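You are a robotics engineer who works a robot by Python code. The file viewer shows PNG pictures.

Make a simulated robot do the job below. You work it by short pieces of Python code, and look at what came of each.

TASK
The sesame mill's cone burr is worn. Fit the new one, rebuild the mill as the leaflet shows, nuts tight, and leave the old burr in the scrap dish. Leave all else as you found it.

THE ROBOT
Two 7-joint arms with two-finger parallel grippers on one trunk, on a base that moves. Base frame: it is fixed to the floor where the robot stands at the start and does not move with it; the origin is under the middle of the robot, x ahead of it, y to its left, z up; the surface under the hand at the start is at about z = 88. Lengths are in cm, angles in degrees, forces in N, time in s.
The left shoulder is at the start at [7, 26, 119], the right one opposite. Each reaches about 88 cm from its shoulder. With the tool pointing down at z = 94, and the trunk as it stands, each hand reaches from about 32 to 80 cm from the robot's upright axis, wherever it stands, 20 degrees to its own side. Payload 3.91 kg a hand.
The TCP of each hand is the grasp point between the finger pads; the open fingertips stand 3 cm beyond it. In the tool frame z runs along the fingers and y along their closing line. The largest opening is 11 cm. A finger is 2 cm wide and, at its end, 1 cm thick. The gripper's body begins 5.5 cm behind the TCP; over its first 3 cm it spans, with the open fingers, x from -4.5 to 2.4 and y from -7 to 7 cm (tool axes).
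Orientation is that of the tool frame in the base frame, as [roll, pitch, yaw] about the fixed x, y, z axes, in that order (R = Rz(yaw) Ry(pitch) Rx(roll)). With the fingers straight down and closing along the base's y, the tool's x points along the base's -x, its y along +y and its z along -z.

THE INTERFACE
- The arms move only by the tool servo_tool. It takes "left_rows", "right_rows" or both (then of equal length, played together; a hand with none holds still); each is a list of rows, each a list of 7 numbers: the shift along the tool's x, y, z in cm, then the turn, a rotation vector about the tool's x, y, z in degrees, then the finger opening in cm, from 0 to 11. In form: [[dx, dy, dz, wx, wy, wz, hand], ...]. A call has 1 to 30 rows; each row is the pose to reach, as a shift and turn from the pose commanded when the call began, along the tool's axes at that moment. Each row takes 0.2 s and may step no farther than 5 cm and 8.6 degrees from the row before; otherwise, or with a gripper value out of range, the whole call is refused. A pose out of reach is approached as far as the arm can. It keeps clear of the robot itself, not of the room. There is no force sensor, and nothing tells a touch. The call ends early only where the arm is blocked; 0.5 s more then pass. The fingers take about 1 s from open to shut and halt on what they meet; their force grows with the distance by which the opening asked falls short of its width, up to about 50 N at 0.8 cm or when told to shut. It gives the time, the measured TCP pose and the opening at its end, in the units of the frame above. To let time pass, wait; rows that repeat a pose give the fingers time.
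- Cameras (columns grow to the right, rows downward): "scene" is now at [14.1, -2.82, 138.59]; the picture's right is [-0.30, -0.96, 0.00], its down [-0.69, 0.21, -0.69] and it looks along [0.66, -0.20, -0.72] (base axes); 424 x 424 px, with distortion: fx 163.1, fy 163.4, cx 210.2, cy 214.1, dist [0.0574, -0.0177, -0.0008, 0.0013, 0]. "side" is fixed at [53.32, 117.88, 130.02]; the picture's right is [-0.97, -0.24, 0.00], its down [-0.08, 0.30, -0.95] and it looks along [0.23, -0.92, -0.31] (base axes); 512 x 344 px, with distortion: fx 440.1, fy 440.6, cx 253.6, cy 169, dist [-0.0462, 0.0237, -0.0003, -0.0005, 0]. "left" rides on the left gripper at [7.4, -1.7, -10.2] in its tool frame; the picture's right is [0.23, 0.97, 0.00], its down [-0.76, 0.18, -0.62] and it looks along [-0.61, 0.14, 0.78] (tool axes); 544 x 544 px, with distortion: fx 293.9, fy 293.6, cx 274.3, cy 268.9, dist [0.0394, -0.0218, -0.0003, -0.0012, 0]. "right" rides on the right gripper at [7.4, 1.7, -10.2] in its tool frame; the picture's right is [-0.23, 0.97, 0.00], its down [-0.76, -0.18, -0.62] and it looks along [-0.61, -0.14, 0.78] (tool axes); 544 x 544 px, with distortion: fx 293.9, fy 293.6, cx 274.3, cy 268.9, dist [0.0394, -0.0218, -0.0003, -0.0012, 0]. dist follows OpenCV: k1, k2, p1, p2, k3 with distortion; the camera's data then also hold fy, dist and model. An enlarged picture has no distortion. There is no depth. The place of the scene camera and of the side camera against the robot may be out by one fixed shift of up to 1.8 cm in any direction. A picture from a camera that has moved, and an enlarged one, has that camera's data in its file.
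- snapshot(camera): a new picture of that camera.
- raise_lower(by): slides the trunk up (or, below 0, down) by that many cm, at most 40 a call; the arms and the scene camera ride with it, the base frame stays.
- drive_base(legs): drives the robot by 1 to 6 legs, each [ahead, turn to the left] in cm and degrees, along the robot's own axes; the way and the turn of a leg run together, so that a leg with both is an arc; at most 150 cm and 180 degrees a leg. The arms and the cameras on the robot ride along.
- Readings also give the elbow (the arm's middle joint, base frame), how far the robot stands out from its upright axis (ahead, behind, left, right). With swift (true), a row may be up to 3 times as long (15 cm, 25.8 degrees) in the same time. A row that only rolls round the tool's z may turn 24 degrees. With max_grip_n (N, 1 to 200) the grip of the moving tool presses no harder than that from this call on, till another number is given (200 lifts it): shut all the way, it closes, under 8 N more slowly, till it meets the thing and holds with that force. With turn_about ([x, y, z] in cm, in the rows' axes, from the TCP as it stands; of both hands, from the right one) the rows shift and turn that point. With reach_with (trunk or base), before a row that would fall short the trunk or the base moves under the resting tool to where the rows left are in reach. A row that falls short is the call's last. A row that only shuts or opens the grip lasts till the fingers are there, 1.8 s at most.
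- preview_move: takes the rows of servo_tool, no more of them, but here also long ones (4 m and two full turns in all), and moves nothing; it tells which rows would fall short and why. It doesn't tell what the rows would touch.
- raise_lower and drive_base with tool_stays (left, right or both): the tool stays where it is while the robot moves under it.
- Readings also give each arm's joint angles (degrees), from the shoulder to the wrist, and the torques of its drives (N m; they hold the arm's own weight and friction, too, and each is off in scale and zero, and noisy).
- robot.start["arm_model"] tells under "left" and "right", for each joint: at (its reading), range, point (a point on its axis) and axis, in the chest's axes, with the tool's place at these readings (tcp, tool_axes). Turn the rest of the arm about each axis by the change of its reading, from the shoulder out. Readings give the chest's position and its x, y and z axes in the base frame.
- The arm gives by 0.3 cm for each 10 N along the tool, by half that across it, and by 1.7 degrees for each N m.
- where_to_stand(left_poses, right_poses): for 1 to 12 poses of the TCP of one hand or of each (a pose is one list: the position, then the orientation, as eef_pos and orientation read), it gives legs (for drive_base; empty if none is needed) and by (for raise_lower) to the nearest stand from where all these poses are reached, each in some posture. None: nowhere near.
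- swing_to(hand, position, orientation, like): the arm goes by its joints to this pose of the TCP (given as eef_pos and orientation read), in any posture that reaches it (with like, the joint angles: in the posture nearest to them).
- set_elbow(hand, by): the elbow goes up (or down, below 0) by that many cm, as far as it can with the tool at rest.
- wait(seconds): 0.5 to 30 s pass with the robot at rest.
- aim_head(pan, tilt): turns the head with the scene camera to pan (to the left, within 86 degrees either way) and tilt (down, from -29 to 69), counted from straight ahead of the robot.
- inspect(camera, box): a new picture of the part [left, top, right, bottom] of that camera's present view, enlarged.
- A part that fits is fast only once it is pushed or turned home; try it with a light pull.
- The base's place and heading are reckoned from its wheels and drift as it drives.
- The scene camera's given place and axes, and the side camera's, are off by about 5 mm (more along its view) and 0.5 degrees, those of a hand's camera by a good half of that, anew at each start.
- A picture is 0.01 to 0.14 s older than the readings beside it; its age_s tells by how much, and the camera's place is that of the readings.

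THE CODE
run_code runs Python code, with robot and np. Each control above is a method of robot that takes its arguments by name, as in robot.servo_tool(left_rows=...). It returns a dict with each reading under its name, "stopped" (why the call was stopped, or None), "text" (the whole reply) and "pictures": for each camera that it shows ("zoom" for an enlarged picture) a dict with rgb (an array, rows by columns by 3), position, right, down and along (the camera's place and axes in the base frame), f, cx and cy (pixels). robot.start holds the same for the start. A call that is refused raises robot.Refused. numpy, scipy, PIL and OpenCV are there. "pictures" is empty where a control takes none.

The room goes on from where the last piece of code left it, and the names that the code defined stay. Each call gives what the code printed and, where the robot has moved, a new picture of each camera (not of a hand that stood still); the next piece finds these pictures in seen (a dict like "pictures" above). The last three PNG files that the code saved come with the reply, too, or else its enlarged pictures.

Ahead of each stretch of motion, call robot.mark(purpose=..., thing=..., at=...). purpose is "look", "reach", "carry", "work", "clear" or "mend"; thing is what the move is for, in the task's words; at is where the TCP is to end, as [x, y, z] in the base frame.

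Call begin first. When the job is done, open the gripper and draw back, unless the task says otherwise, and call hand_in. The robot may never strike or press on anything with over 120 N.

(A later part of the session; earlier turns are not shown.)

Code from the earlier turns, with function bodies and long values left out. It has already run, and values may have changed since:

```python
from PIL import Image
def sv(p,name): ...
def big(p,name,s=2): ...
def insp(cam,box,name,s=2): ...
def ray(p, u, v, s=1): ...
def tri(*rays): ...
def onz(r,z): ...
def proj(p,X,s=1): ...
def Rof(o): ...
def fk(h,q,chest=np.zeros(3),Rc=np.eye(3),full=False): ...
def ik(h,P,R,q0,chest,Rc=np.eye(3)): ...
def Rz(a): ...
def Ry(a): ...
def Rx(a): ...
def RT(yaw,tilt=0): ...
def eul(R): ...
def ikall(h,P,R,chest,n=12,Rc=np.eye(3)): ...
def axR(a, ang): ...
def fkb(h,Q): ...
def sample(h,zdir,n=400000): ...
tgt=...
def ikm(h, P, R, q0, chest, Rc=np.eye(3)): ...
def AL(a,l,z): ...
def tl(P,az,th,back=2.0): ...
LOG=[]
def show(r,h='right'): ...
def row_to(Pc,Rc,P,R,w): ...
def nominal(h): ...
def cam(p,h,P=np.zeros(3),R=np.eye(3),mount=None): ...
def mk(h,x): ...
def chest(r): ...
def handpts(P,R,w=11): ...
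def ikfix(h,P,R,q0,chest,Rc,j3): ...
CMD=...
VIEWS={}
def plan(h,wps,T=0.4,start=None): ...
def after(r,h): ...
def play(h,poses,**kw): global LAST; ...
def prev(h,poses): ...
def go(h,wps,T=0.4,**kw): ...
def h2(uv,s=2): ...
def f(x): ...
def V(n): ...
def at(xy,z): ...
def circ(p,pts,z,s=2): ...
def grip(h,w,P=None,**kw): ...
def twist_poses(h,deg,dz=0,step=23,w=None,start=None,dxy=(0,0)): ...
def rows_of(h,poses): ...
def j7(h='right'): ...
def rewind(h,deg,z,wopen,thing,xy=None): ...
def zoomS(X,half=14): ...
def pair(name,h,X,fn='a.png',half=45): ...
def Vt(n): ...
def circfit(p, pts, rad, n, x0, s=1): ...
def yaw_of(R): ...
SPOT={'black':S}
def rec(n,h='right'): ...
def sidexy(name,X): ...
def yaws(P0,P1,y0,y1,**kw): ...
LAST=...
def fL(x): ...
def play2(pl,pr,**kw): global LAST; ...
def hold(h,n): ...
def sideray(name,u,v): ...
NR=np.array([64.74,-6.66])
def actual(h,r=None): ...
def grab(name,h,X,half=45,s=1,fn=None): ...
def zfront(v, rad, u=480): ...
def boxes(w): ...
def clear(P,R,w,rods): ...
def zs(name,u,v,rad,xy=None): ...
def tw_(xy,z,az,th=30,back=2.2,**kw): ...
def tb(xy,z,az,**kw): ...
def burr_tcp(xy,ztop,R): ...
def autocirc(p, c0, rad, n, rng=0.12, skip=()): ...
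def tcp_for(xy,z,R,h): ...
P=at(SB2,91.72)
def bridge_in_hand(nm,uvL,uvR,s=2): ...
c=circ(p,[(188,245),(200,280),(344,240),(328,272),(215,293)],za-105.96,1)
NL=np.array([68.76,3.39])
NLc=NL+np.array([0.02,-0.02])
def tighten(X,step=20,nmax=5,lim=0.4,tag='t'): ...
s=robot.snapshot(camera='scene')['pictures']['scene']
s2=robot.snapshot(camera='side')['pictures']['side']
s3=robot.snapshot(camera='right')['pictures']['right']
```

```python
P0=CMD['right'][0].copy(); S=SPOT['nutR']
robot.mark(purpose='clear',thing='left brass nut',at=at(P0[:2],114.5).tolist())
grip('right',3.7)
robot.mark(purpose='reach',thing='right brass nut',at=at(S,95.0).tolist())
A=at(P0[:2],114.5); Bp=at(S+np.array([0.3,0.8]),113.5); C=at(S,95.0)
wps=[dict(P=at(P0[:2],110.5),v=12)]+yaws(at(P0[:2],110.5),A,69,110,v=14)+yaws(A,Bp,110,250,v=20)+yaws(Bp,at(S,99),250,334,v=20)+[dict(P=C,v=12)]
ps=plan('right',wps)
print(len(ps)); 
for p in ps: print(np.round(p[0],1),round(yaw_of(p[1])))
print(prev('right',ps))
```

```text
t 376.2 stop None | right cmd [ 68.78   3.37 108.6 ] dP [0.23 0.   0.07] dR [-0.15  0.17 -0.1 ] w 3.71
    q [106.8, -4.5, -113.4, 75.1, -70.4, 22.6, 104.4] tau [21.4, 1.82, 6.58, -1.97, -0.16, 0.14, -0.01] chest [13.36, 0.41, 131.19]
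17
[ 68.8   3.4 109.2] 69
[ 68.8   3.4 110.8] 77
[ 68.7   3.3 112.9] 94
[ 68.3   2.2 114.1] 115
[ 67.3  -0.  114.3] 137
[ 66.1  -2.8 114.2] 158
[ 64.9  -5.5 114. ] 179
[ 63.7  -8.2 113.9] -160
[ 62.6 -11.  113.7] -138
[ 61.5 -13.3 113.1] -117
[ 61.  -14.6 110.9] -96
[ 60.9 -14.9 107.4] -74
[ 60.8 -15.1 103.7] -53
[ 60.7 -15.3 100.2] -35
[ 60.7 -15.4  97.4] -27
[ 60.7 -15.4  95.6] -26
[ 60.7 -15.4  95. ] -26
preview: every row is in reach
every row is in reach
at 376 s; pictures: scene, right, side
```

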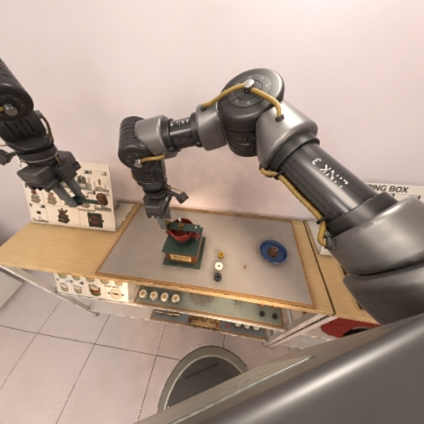

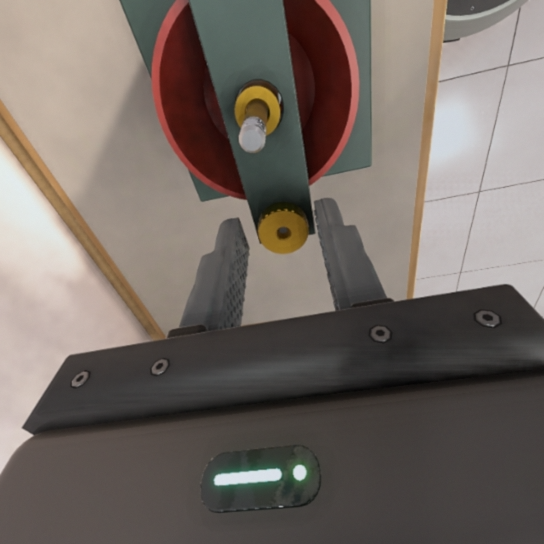

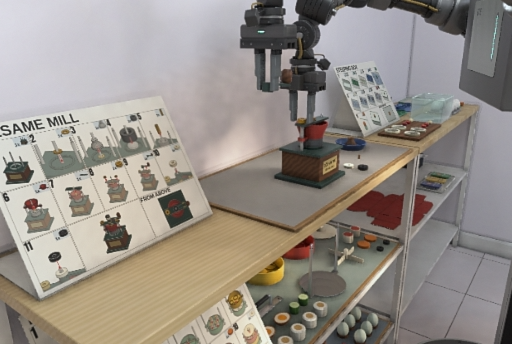

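```python
play('right',ps,swift=True)
X=at(SPOT['nutR'],89.95)
p=grab('nR1','right',X,60,1.5,'a.png')
print(proj(p,X))
```

```text
t 380.1 stop None | right cmd [ 60.69 -15.37  95.  ] dP [ 0.15 -0.11 -0.11] dR [0.04 0.09 0.  ] w 3.71
    q [99.4, 21.3, -127.3, 110.8, -55.2, -3.0, -155.1] tau [19.81, -1.29, 6.83, 0.69, -0.19, 0.04, 0.11] chest [13.33, 0.36, 131.05]
[[272.32 267.39]]
at 380 s; pictures: scene, right, side, a.png
```

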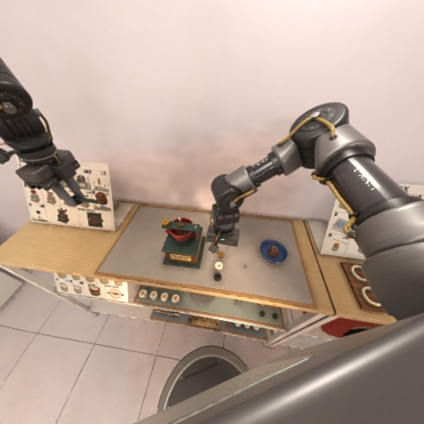

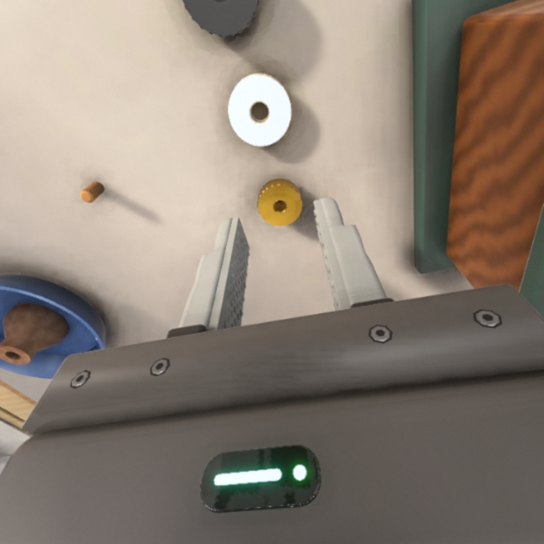

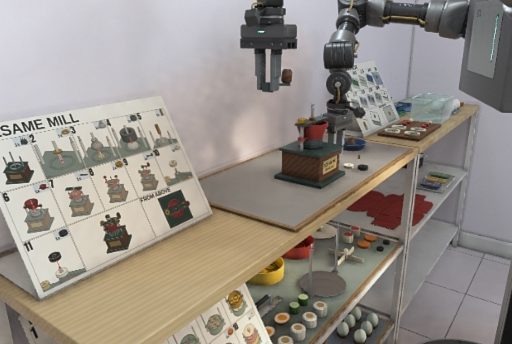

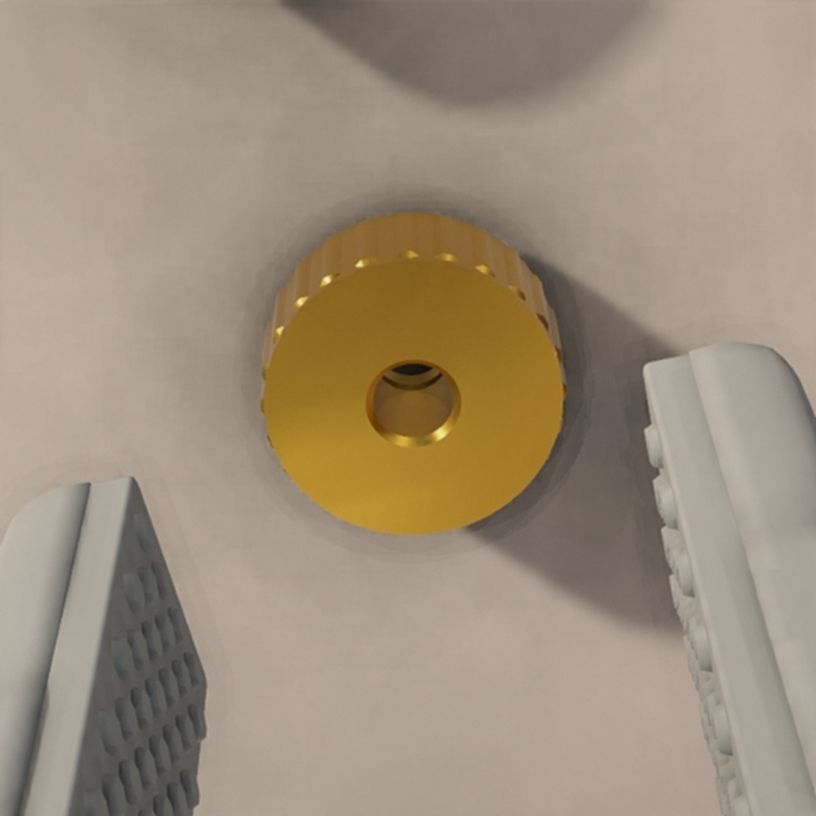

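```python
c=onz(p,275.3,268.7,89.95); print(c)
tgt=at(c[:2]-np.array([0.08,-0.06]),92.15)
robot.mark(purpose='reach',thing='right brass nut',at=tgt.tolist())
go('right',[dict(P=tgt,v=8)])
r=grip('right',0,max_grip_n=45)
P,R=actual('right')
p=grab('nR2','right',at(c[:2],89.95),45,1.5,'a.png')
print(P, proj(p,at(P[:2],89.95)))
```

```text
Traceback (most recent call last):
  File "code123", line 1, in <module>
    c=onz(p,275.3,268.7,89.95); print(c)
TypeError: onz() takes 2 positional arguments but 4 were given
at 380 s; pictures: none, as the robot has not moved
```

```python
c=onz(ray(p,413,403,1.5),89.95); print(c)
for n in ['a1','a2','a3','a4','a5']:
    print(n,VIEWS[n]['P'],round(yaw_of(VIEWS[n]['R'])))
tgt=at(c[:2]-np.array([0.08,-0.06]),92.15)
robot.mark(purpose='reach',thing='right brass nut',at=tgt.tolist())
go('right',[dict(P=tgt,v=8)])
r=grip('right',0,max_grip_n=45)
P,R=actual('right')
p=grab('nR2','right',at(c[:2],89.95),45,1.5,'a.png')
print(P, proj(p,at(P[:2],89.95),1.5))
```

```text
[ 60.73 -15.35  89.95]
a1 [ 65.07 -16.97  92.12] -32
a2 [ 65.07 -16.96  92.08] -32
a3 [ 68.78   3.38 109.7 ] -20
a4 [ 68.9    3.34 109.12] -20
a5 [ 68.89   3.33 108.69] 18
preview: every row is in reach
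t 381.2 stop None | right cmd [ 60.65 -15.29  92.15] dP [ 0.12 -0.24 -0.18] dR [-0.  0.  0.] w 3.71
    q [95.8, 20.6, -128.3, 108.0, -53.7, -5.3, -156.9] tau [19.93, -0.98, 6.06, 0.69, -0.02, -0.01, 0.03] chest [13.33, 0.38, 131.05]
t 381.9 stop None | right cmd [ 60.65 -15.29  92.15] dP [ 0.01 -0.22 -0.24] dR [-0.  0.  0.] w 2.26
    q [95.7, 20.6, -128.3, 108.1, -53.7, -5.4, -156.8] tau [19.49, -0.49, 6.22, 1.35, -0.14, 0.19, 0.02] chest [13.33, 0.4, 131.05]
[ 60.66 -15.46  91.97] [[408.1  415.31]]
at 382 s; pictures: scene, right, side, a.png
```

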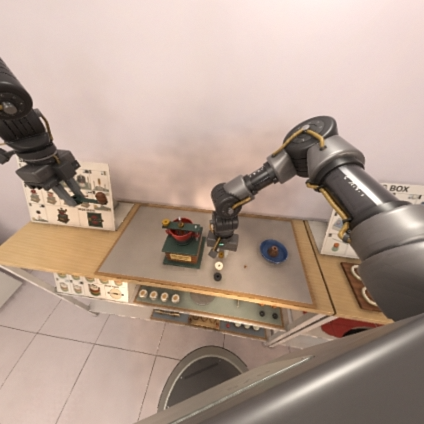

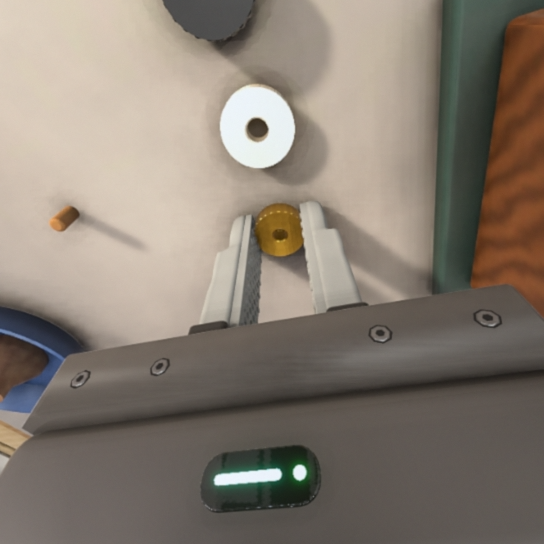

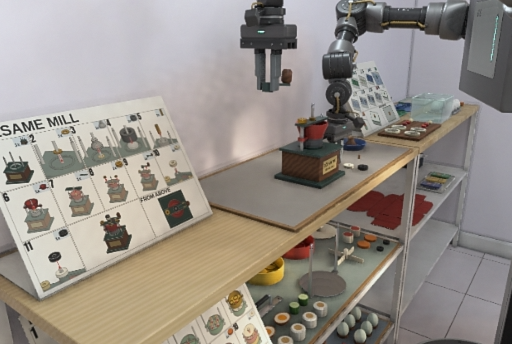

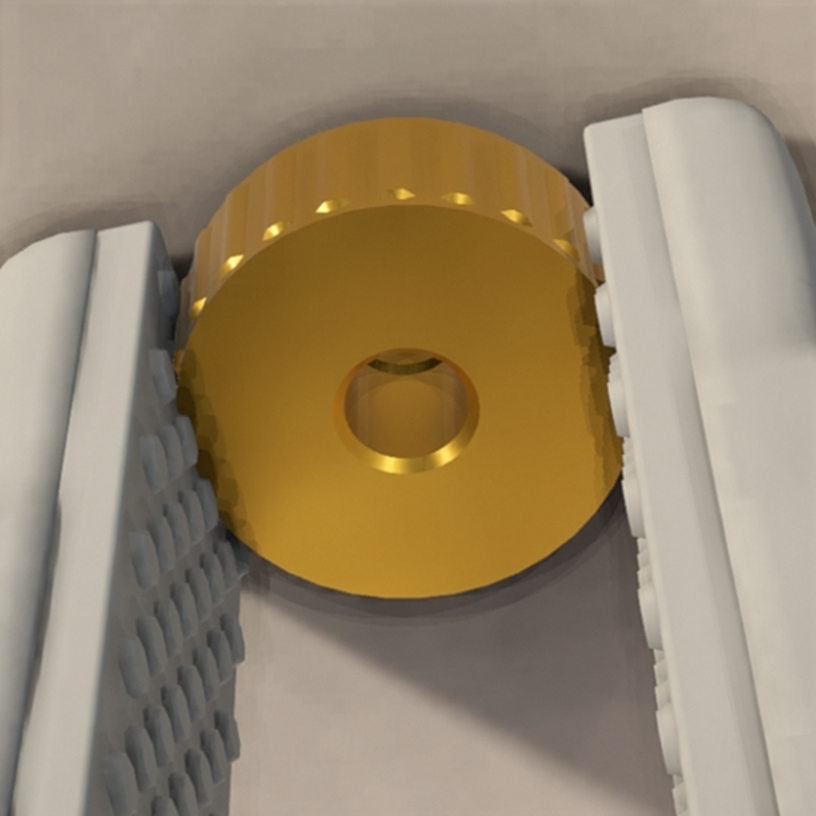

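```python
for l in LOG[-24:]:
    print(l['t'],l['right_eef_pos'],l['right_orientation'],l['right_gripper_width'],l['right_joint torques'])
ims=[np.asarray(VIEWS[n]['rgb']) for n in ['a2','a3','a4','a5']]
Image.fromarray(np.vstack([np.hstack(ims[:2]),np.hstack(ims[2:])])).save('a.png')
ims=[np.asarray(VIEWS[n]['rgb']) for n in ['a3S','a4S','a5S','a7S']]
Image.fromarray(np.vstack([np.hstack(ims[:2]),np.hstack(ims[2:])])).save('b.png')
```

```text
331.6 [68.93, 3.31, 108.71] [179.9, 0.2, -162.4] 2.27 [19.34, 1.73, 5.91, -0.53, -0.48, 0.68, 0.1]
336.4 [68.75, 3.44, 108.85] [-179.9, 0.1, 162.1] 2.27 [21.69, 3.47, 4.91, -3.63, 0.06, -0.09, 0.13]
339.8 [68.79, 3.33, 108.83] [-179.9, 0.0, -162.3] 2.27 [22.18, 2.08, 6.63, -2.56, -0.25, -0.4, 0.04]
344.6 [68.78, 3.36, 108.69] [180.0, 0.1, 162.2] 2.27 [21.57, 3.63, 5.0, -3.44, -0.16, -0.03, 0.11]
348.1 [68.89, 3.3, 108.57] [-180.0, 0.2, -162.2] 2.27 [23.81, 3.13, 7.44, -2.04, -0.56, 0.15, 0.12]
352.4 [68.73, 3.46, 108.71] [179.9, 0.1, 162.2] 2.29 [21.41, 3.43, 4.85, -3.68, -0.26, 0.14, 0.09]
355.8 [68.79, 3.26, 108.58] [179.8, 0.2, -162.2] 2.26 [22.04, 1.99, 6.49, -2.29, -0.21, -0.29, 0.04]
360.0 [68.82, 3.55, 108.71] [179.9, 0.2, 68.1] 2.34 [22.62, 3.95, 5.13, -3.84, -0.71, -0.1, 0.1]
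361.7 [68.9, 3.26, 108.56] [180.0, 0.0, -56.9] 2.34 [23.02, 2.42, 7.17, -2.96, 0.03, -0.33, 0.09]
362.7 [68.87, 3.25, 108.56] [179.9, 0.0, -76.9] 2.34 [22.17, 1.99, 7.55, -2.73, 0.54, -0.33, 0.18]
363.7 [68.79, 3.18, 108.61] [-180.0, -0.1, -96.6] 2.34 [22.1, 1.67, 7.33, -3.03, 0.41, -0.29, 0.21]
364.9 [68.76, 3.18, 108.61] [180.0, 0.0, -116.8] 2.34 [21.89, 1.09, 7.2, -2.86, 0.39, -0.22, 0.22]
365.9 [68.79, 3.38, 108.61] [180.0, -0.1, -134.7] 2.28 [22.78, 3.87, 6.39, -2.26, -0.79, -0.21, 0.23]
367.0 [68.78, 3.38, 108.61] [-180.0, 0.0, -152.7] 2.25 [20.77, 1.26, 6.99, -1.48, -0.07, 0.45, 0.27]
368.0 [68.78, 3.38, 108.61] [-180.0, -0.2, -170.5] 2.25 [21.3, 2.11, 6.81, -2.04, -0.11, -0.05, 0.32]
371.2 [68.83, 3.36, 108.64] [179.8, -0.1, -30.9] 2.31 [21.39, 3.09, 4.93, -2.65, -0.17, -0.11, 0.11]
372.3 [68.82, 3.34, 108.64] [180.0, -0.2, -50.5] 2.31 [20.08, 2.79, 6.65, -2.12, -0.13, 0.49, 0.42]
373.3 [68.81, 3.33, 108.64] [179.8, -0.1, -70.4] 2.31 [22.25, 3.07, 6.68, -3.51, -0.16, -0.07, 0.42]
374.4 [68.79, 3.33, 108.63] [180.0, -0.2, -90.5] 2.31 [22.55, 3.58, 6.86, -2.57, -0.24, -0.22, 0.45]
375.4 [68.78, 3.33, 108.63] [179.9, -0.1, -110.3] 2.31 [24.04, 3.14, 6.86, -3.7, -0.24, -0.52, 0.56]
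376.2 [69.01, 3.37, 108.67] [179.9, -0.2, -111.1] 3.71 [21.4, 1.82, 6.58, -1.97, -0.16, 0.14, -0.01]
380.1 [60.84, -15.48, 94.89] [-180.0, -0.1, 154.0] 3.71 [19.81, -1.29, 6.83, 0.69, -0.19, 0.04, 0.11]
381.2 [60.77, -15.53, 91.97] [-180.0, 0.0, 154.0] 3.71 [19.93, -0.98, 6.06, 0.69, -0.02, -0.01, 0.03]
381.9 [60.66, -15.51, 91.91] [-180.0, 0.0, 154.0] 2.26 [19.49, -0.49, 6.22, 1.35, -0.14, 0.19, 0.02]
at 382 s; pictures: a.png, b.png
```

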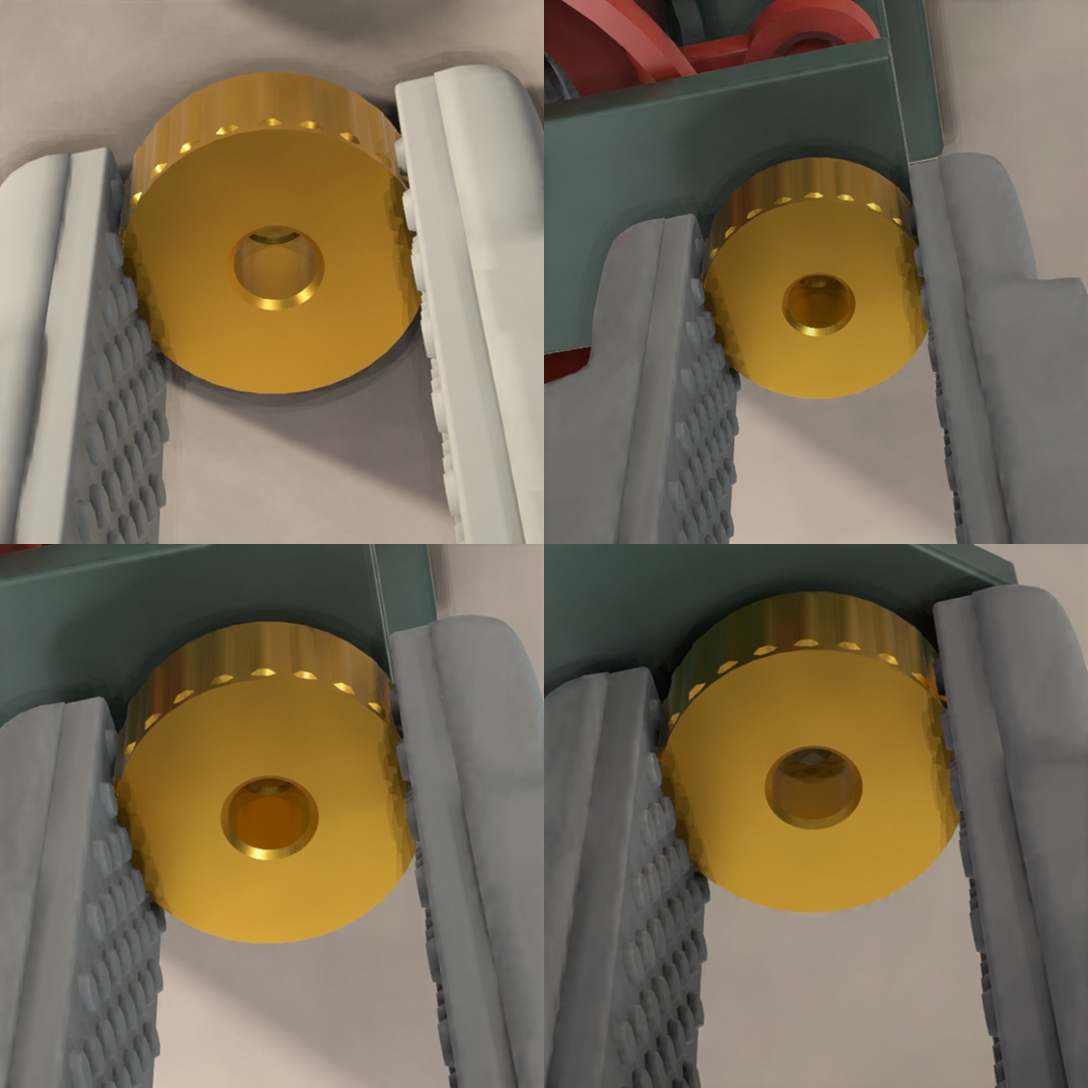

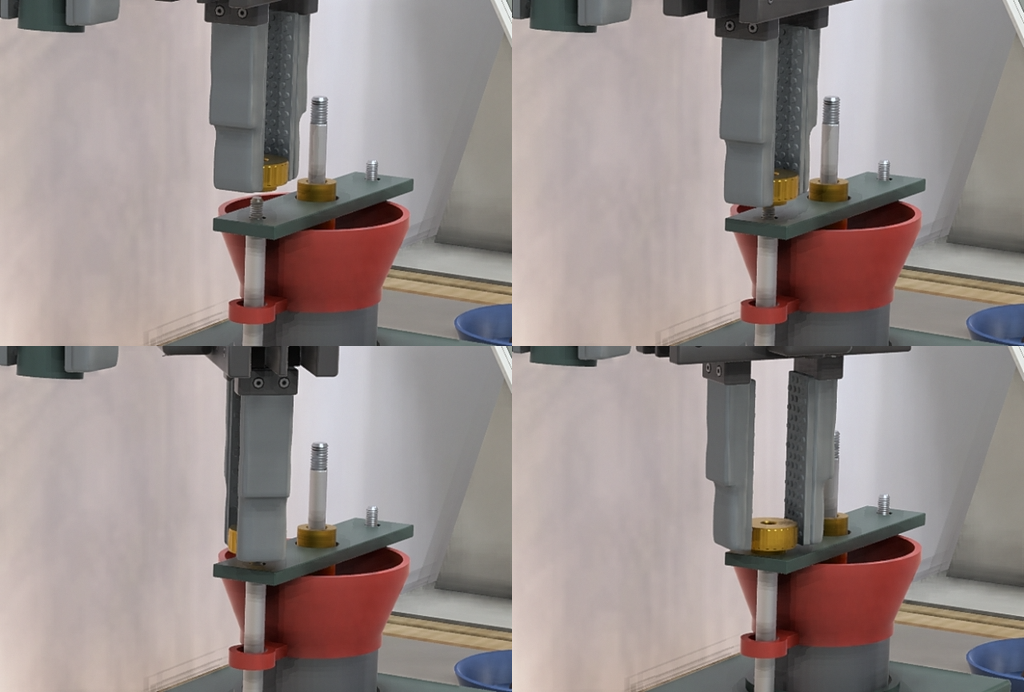

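```python
assert 2.1<LAST['right_gripper_width']<2.45
CR=np.array([64.72,-6.65])
P0=CMD['right'][0].copy()
robot.mark(purpose='carry',thing='right brass nut',at=at(CR,109.75).tolist())
go('right',[dict(P=at(P0[:2],96),v=14),dict(P=at(P0[:2]+[0.5,1.2],109),R=RT(-21),v=22),dict(P=at(P0[:2]+[2.0,4.2],111.5),R=RT(-19),v=18),dict(P=at(CR,111.2),R=RT(-18),v=14),dict(P=at(CR,109.75),v=6)])
pair('nR3','right',at(NR,106.8),'a.png',50)
print(actual('right')[0], NR)
print(sidexy('nR3',[at(NR,106.08),at(actual('right')[0][:2],106.5)]))
```

```text
preview: every row is in reach
t 384.5 stop None | right cmd [ 64.72  -6.65 109.75] dP [-0.14 -0.09 -0.22] dR [-0.   0.  -0.3] w 2.26
    q [113.8, 11.1, -117.7, 102.0, -63.0, 18.2, -158.9] tau [20.47, 0.71, 6.61, -2.1, -0.08, 0.09, 0.0] chest [13.44, 0.45, 131.12]
[ 64.61  -6.72 109.59] [64.74 -6.66]
[[818.93 305.56]
 [825.31 287.82]]
at 384 s; pictures: scene, right, side, a.png
```

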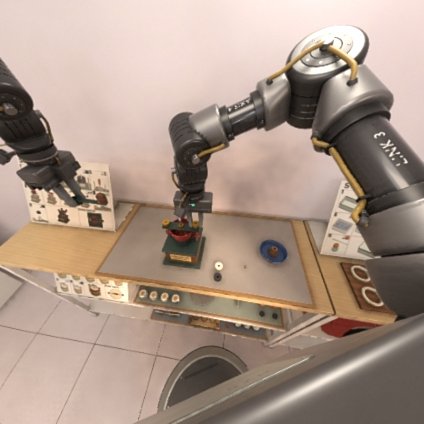

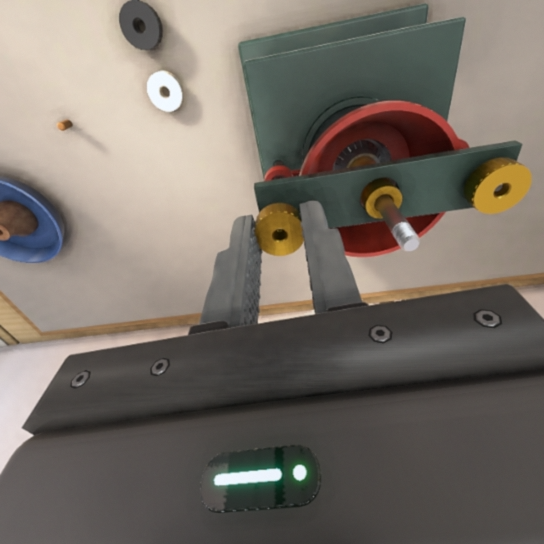

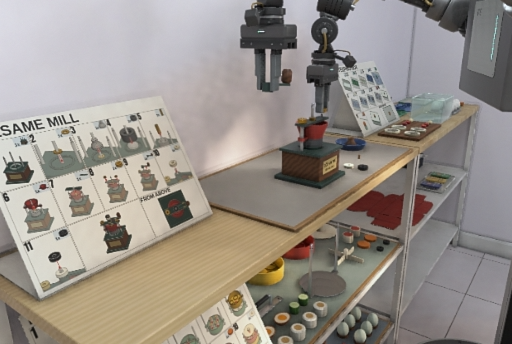

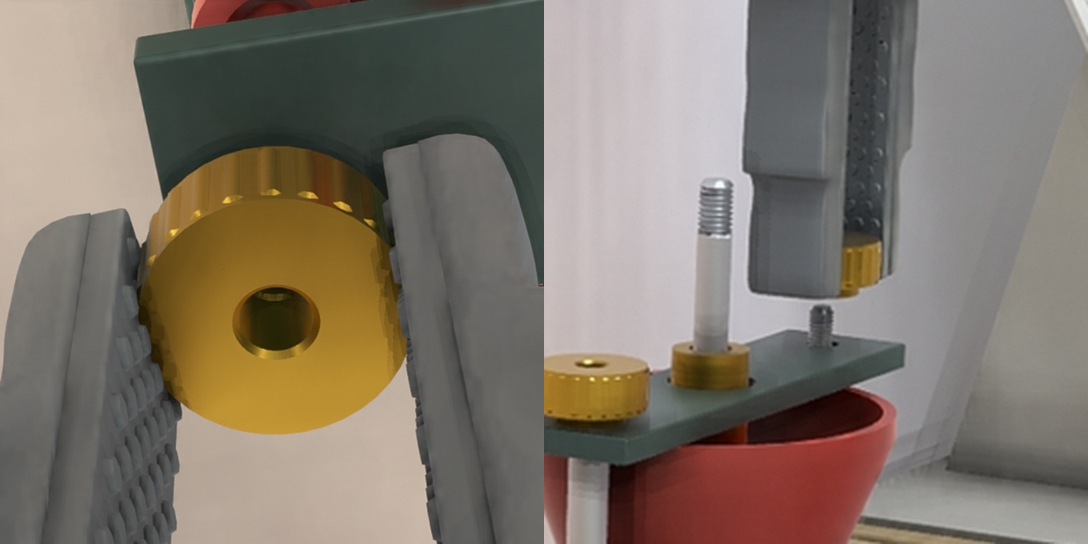

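```python
robot.mark(purpose='carry',thing='right brass nut',at=[64.83,-6.61,109.15])
go('right',[dict(P=[64.84,-6.6,109.7],v=3),dict(P=[64.83,-6.61,109.15],v=3)])
pair('nR4','right',at(NR,106.8),'a.png',50)
print(actual('right')[0], NR)
```

```text
preview: every row is in reach
t 385.7 stop None | right cmd [ 64.83  -6.61 109.15] dP [-0.04 -0.05 -0.22] dR [ 0.03  0.1  -0.3 ] w 2.26
    q [113.0, 10.9, -118.0, 101.6, -62.7, 17.7, -159.1] tau [21.73, 1.42, 7.34, -2.26, 0.0, -0.09, -0.01] chest [13.44, 0.43, 131.12]
[ 64.8   -6.65 108.99] [64.74 -6.66]
at 386 s; pictures: scene, right, side, a.png
```

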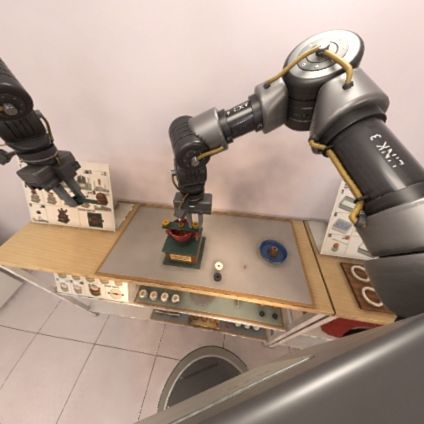

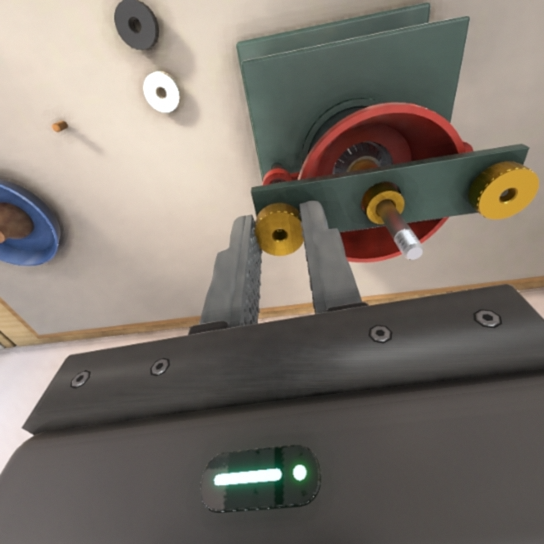

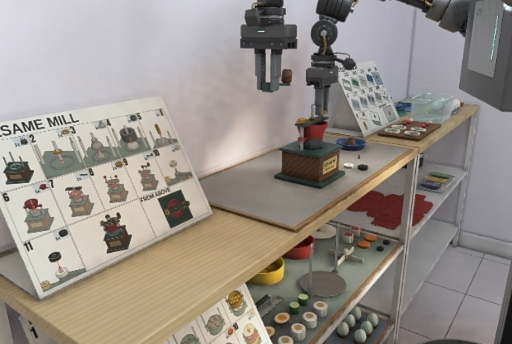

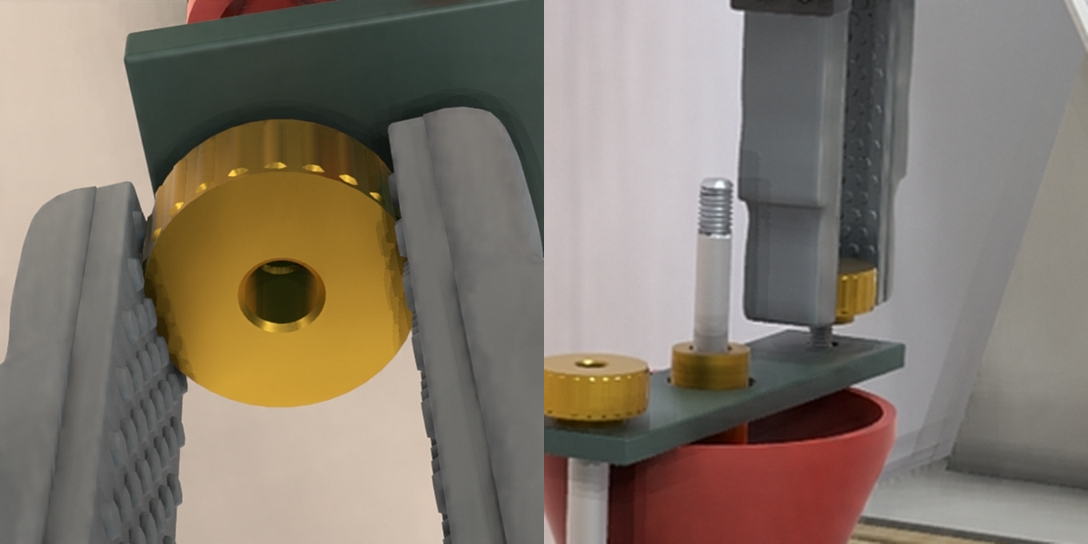

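```python
CR=np.array([64.78,-6.64])
robot.mark(purpose='work',thing='right brass nut',at=at(CR,108.68).tolist())
P,R,w=CMD['right']
st=(at(CR,108.78),R,0)
ps=[st]+twist_poses('right',-322,-0.10,start=st)
print(prev('right',ps))
play('right',ps)
TOT=322
pair('nR5','right',at(NR,106.6),'a.png',50)
```

```text
preview: every row is in reach
every row is in reach
t 389.3 stop None | right cmd [ 64.78  -6.64 108.68] dP [-0.06  0.01  0.05] dR [-0.15 -0.16 -0.4 ] w 2.26
    q [107.4, 12.8, -109.5, 100.5, -71.7, 13.8, 160.5] tau [20.1, 1.17, 6.37, -0.67, -0.37, 0.25, 0.0] chest [13.21, 0.32, 131.36]
at 389 s; pictures: scene, right, side, a.png
```

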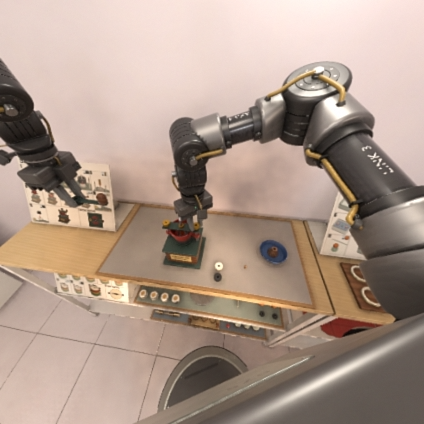

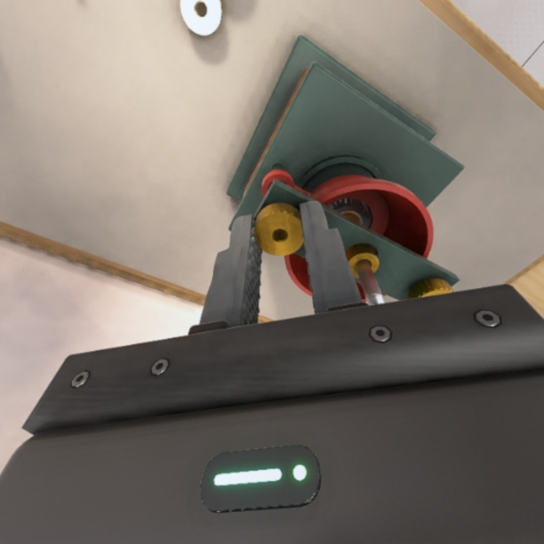

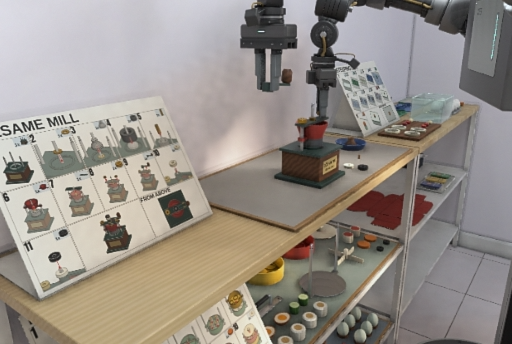

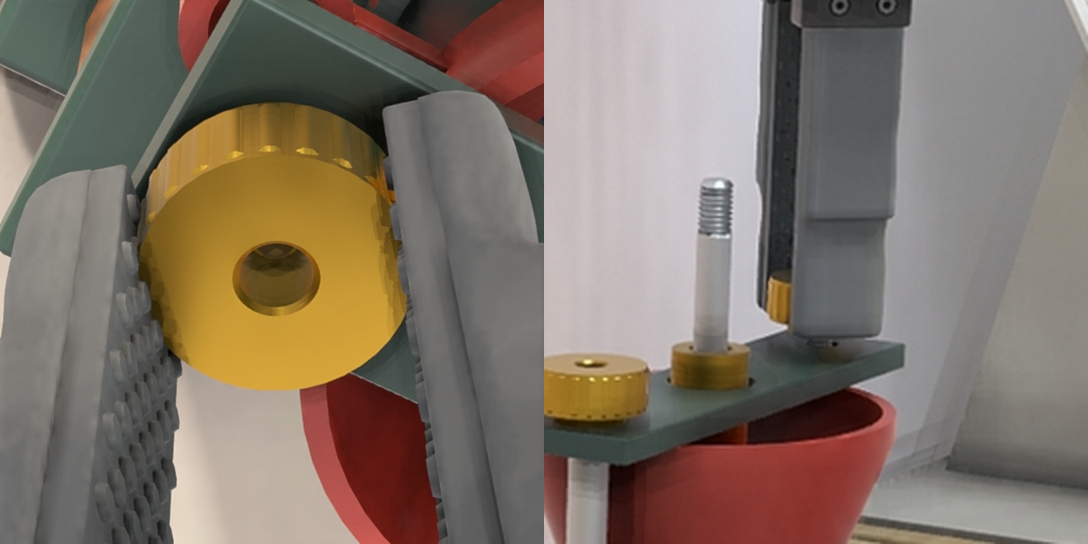

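```python
CR=np.array([64.75,-6.64])
rewind('right',324,108.88,3.6,'right brass nut',CR)
pair('nR6','right',at(NR,106.6),'b.png',50)
assert 2.15<LAST['right_gripper_width']<2.45
robot.mark(purpose='work',thing='right brass nut',at=at(CR,108.76).tolist())
play('right',twist_poses('right',-324,-0.12)); TOT+=324
pair('nR7','right',at(NR,106.6),'a.png',50)
```

```text
t 393.9 stop None | right cmd [ 64.75  -6.64 108.88] dP [ 0.02 -0.04  0.15] dR [-0.03 -0.1   0.1 ] w 2.26
    q [119.6, 6.7, -130.0, 103.4, -48.9, 20.9, -157.0] tau [20.15, 0.51, 5.91, -2.55, -0.09, 0.01, 0.1] chest [13.27, 0.42, 131.32]
t 397.4 stop None | right cmd [ 64.75  -6.64 108.76] dP [0.11 0.02 0.06] dR [-0.03 -0.22  0.2 ] w 2.26
    q [107.4, 13.1, -108.8, 100.8, -72.3, 13.7, 160.2] tau [19.97, 1.25, 6.69, -1.4, -0.72, 0.1, 0.1] chest [13.36, 0.42, 131.08]
at 397 s; pictures: scene, side, b.png, a.png
```

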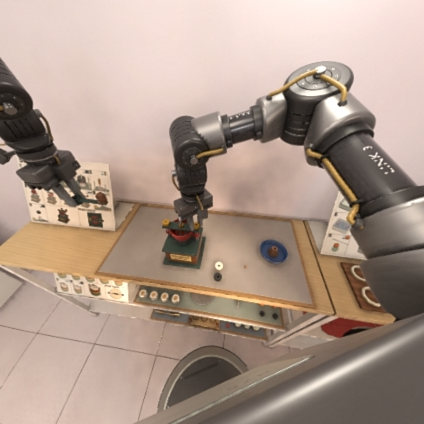

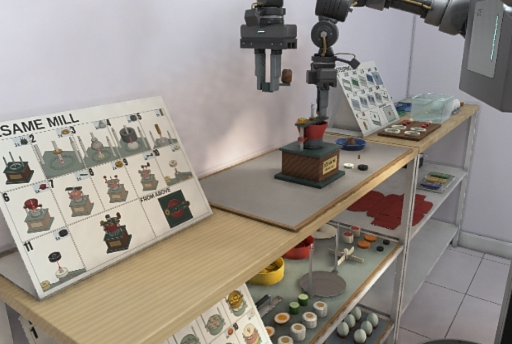

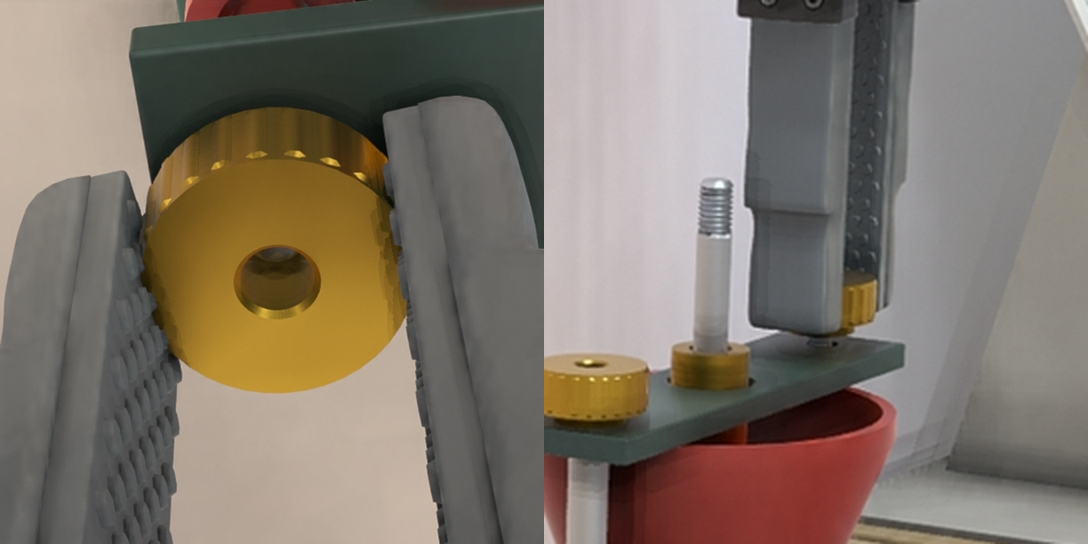

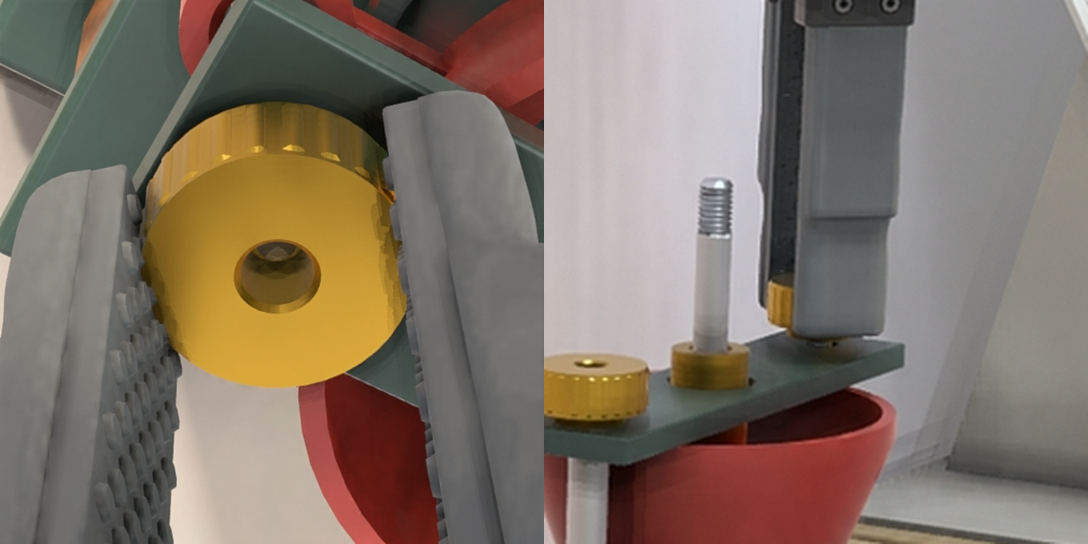

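```python
for k,z in enumerate([108.79,108.70]):
    rewind('right',324,z,3.6,'right brass nut',CR)
    assert 2.15<LAST['right_gripper_width']<2.45
    robot.mark(purpose='work',thing='right brass nut',at=at(CR,z-0.11).tolist())
    r=play('right',twist_poses('right',-324,-0.11)); TOT+=324
    pair('nR8%d'%k,'right',at(NR,106.6),'ab'[k]+'.png',50)
    if abs(r['right_joint torques'][6])>0.25: break
print(TOT)
```

```text
t 402.2 stop None | right cmd [ 64.75  -6.64 108.79] dP [0.09 0.07 0.01] dR [ 0.19 -0.05  0.1 ] w 2.26
    q [119.6, 7.0, -129.8, 103.4, -49.0, 20.8, -157.2] tau [20.73, 1.02, 5.88, -3.1, -0.45, -0.03, 0.08] chest [13.38, 0.39, 131.12]
t 405.7 stop None | right cmd [ 64.75  -6.64 108.68] dP [-0.07  0.03 -0.12] dR [ 0.16 -0.15  0.1 ] w 2.26
    q [106.9, 13.1, -108.4, 100.3, -72.7, 13.6, 159.8] tau [20.43, 0.72, 7.42, -1.54, 0.02, -0.13, 0.09] chest [13.32, 0.32, 131.17]
t 410.5 stop None | right cmd [ 64.75  -6.64 108.7 ] dP [-0.12  0.07 -0.02] dR [-0.07  0.12  0.1 ] w 2.26
    q [119.5, 6.6, -130.1, 103.3, -48.9, 20.9, -157.0] tau [19.98, 0.9, 5.77, -2.15, -0.01, -0.01, 0.12] chest [13.34, 0.32, 131.2]
t 414.0 stop None | right cmd [ 64.75  -6.64 108.59] dP [ 0.    0.03 -0.19] dR [-0.03 -0.22 -0.2 ] w 2.26
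    q [108.3, 12.7, -110.7, 101.0, -70.5, 14.3, 160.9] tau [20.56, 1.38, 6.52, -2.0, -0.94, -0.01, 0.04] chest [13.4, 0.54, 131.06]
1294
at 414 s; pictures: scene, side, a.png, b.png
```

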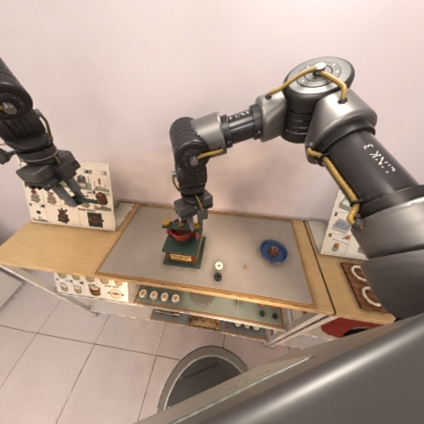

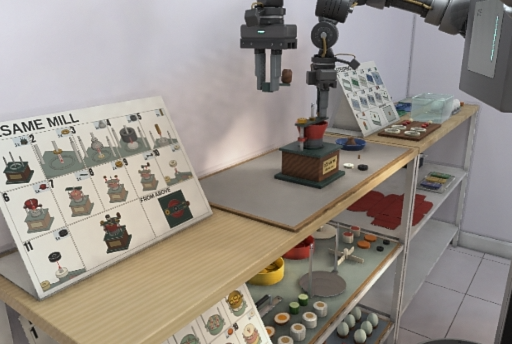

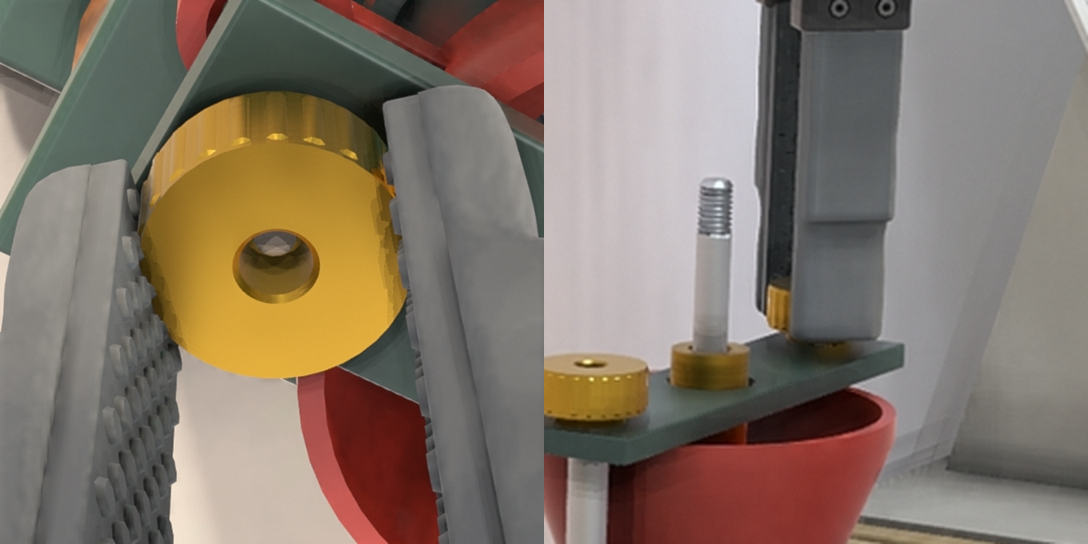

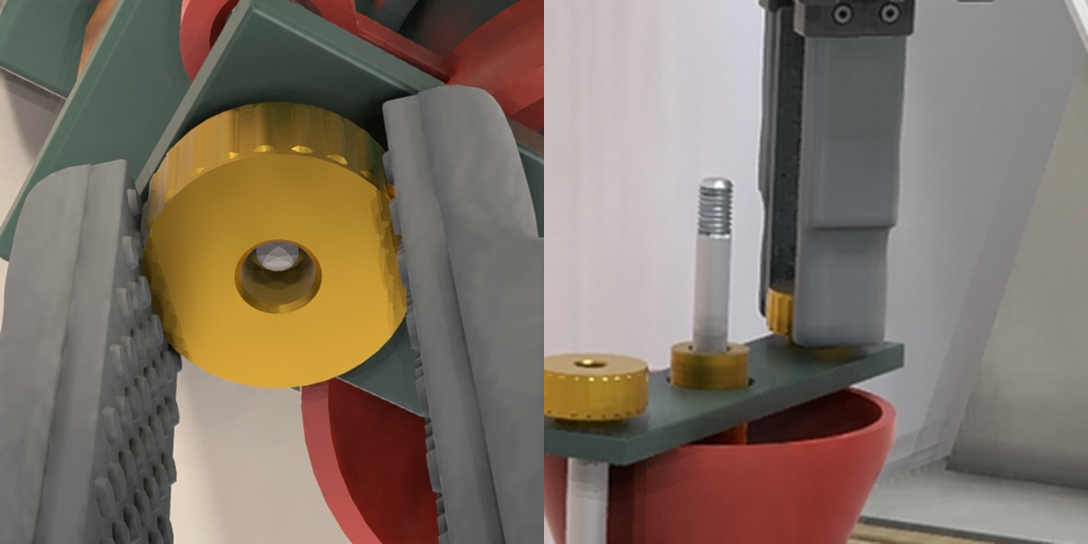

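```python
rewind('right',324,108.66,3.6,'right brass nut',CR)
assert 2.15<LAST['right_gripper_width']<2.45
robot.mark(purpose='work',thing='right brass nut',at=at(CR,108.61).tolist())
r=play('right',twist_poses('right',-200,-0.05)); TOT+=200
pair('nR9','right',at(NR,106.6),'a.png',50)
print(TOT)
```

```text
t 418.5 stop None | right cmd [ 64.75  -6.64 108.66] dP [ 0.01  0.06 -0.06] dR [-0.03 -0.1  -0.1 ] w 2.26
    q [119.1, 7.1, -129.2, 103.1, -49.9, 20.7, -157.4] tau [19.54, 1.2, 5.91, -2.47, -0.08, 0.28, 0.04] chest [13.52, 0.38, 131.02]
t 421.0 stop None | right cmd [ 64.75  -6.64 108.61] dP [-0.13  0.11 -0.13] dR [0.12 0.16 0.2 ] w 2.26
    q [107.7, 12.8, -110.2, 100.7, -70.8, 14.2, 36.2] tau [21.02, 2.21, 6.65, -2.23, -0.84, -0.3, 0.32] chest [13.31, 0.33, 131.24]
1494
at 421 s; pictures: scene, right, side, a.png
```

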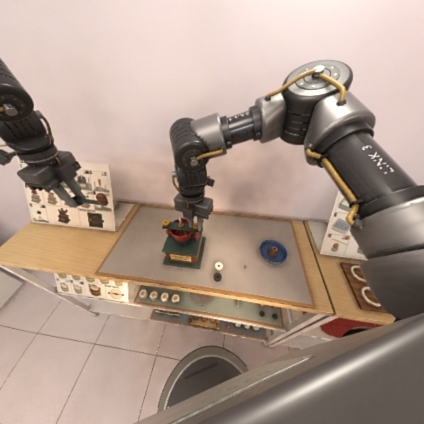

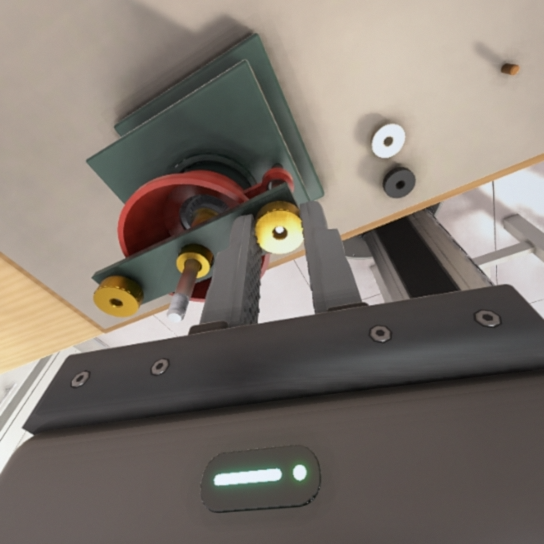

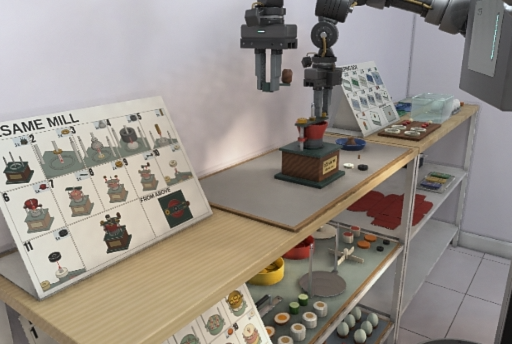

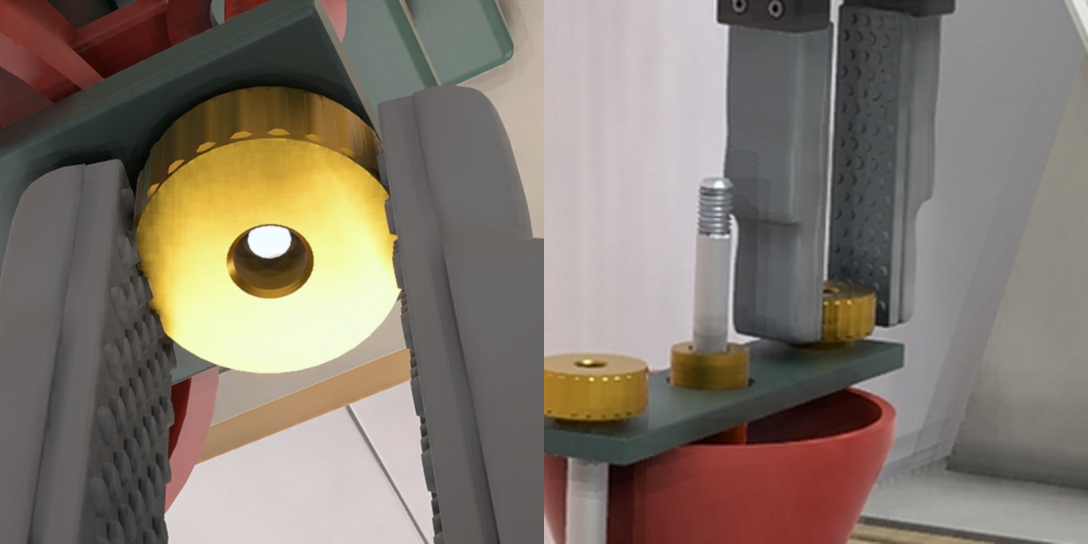

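```python
robot.mark(purpose='work',thing='right brass nut',at=at(CR,108.61).tolist())
r=play('right',twist_poses('right',-80,0,step=14)); TOT+=80
pair('nR10','right',at(NR,106.6),'a.png',50)
print(TOT)
```

```text
t 422.7 stop None | right cmd [ 64.75  -6.64 108.61] dP [ 0.06  0.03 -0.1 ] dR [0.04 0.09 0.7 ] w 2.27
    q [109.0, 12.4, -112.1, 100.9, -68.9, 15.0, 116.3] tau [22.14, 2.29, 6.42, -2.65, -1.42, -0.24, 0.5] chest [13.34, 0.43, 131.15]
1574
at 423 s; pictures: scene, right, side, a.png
```

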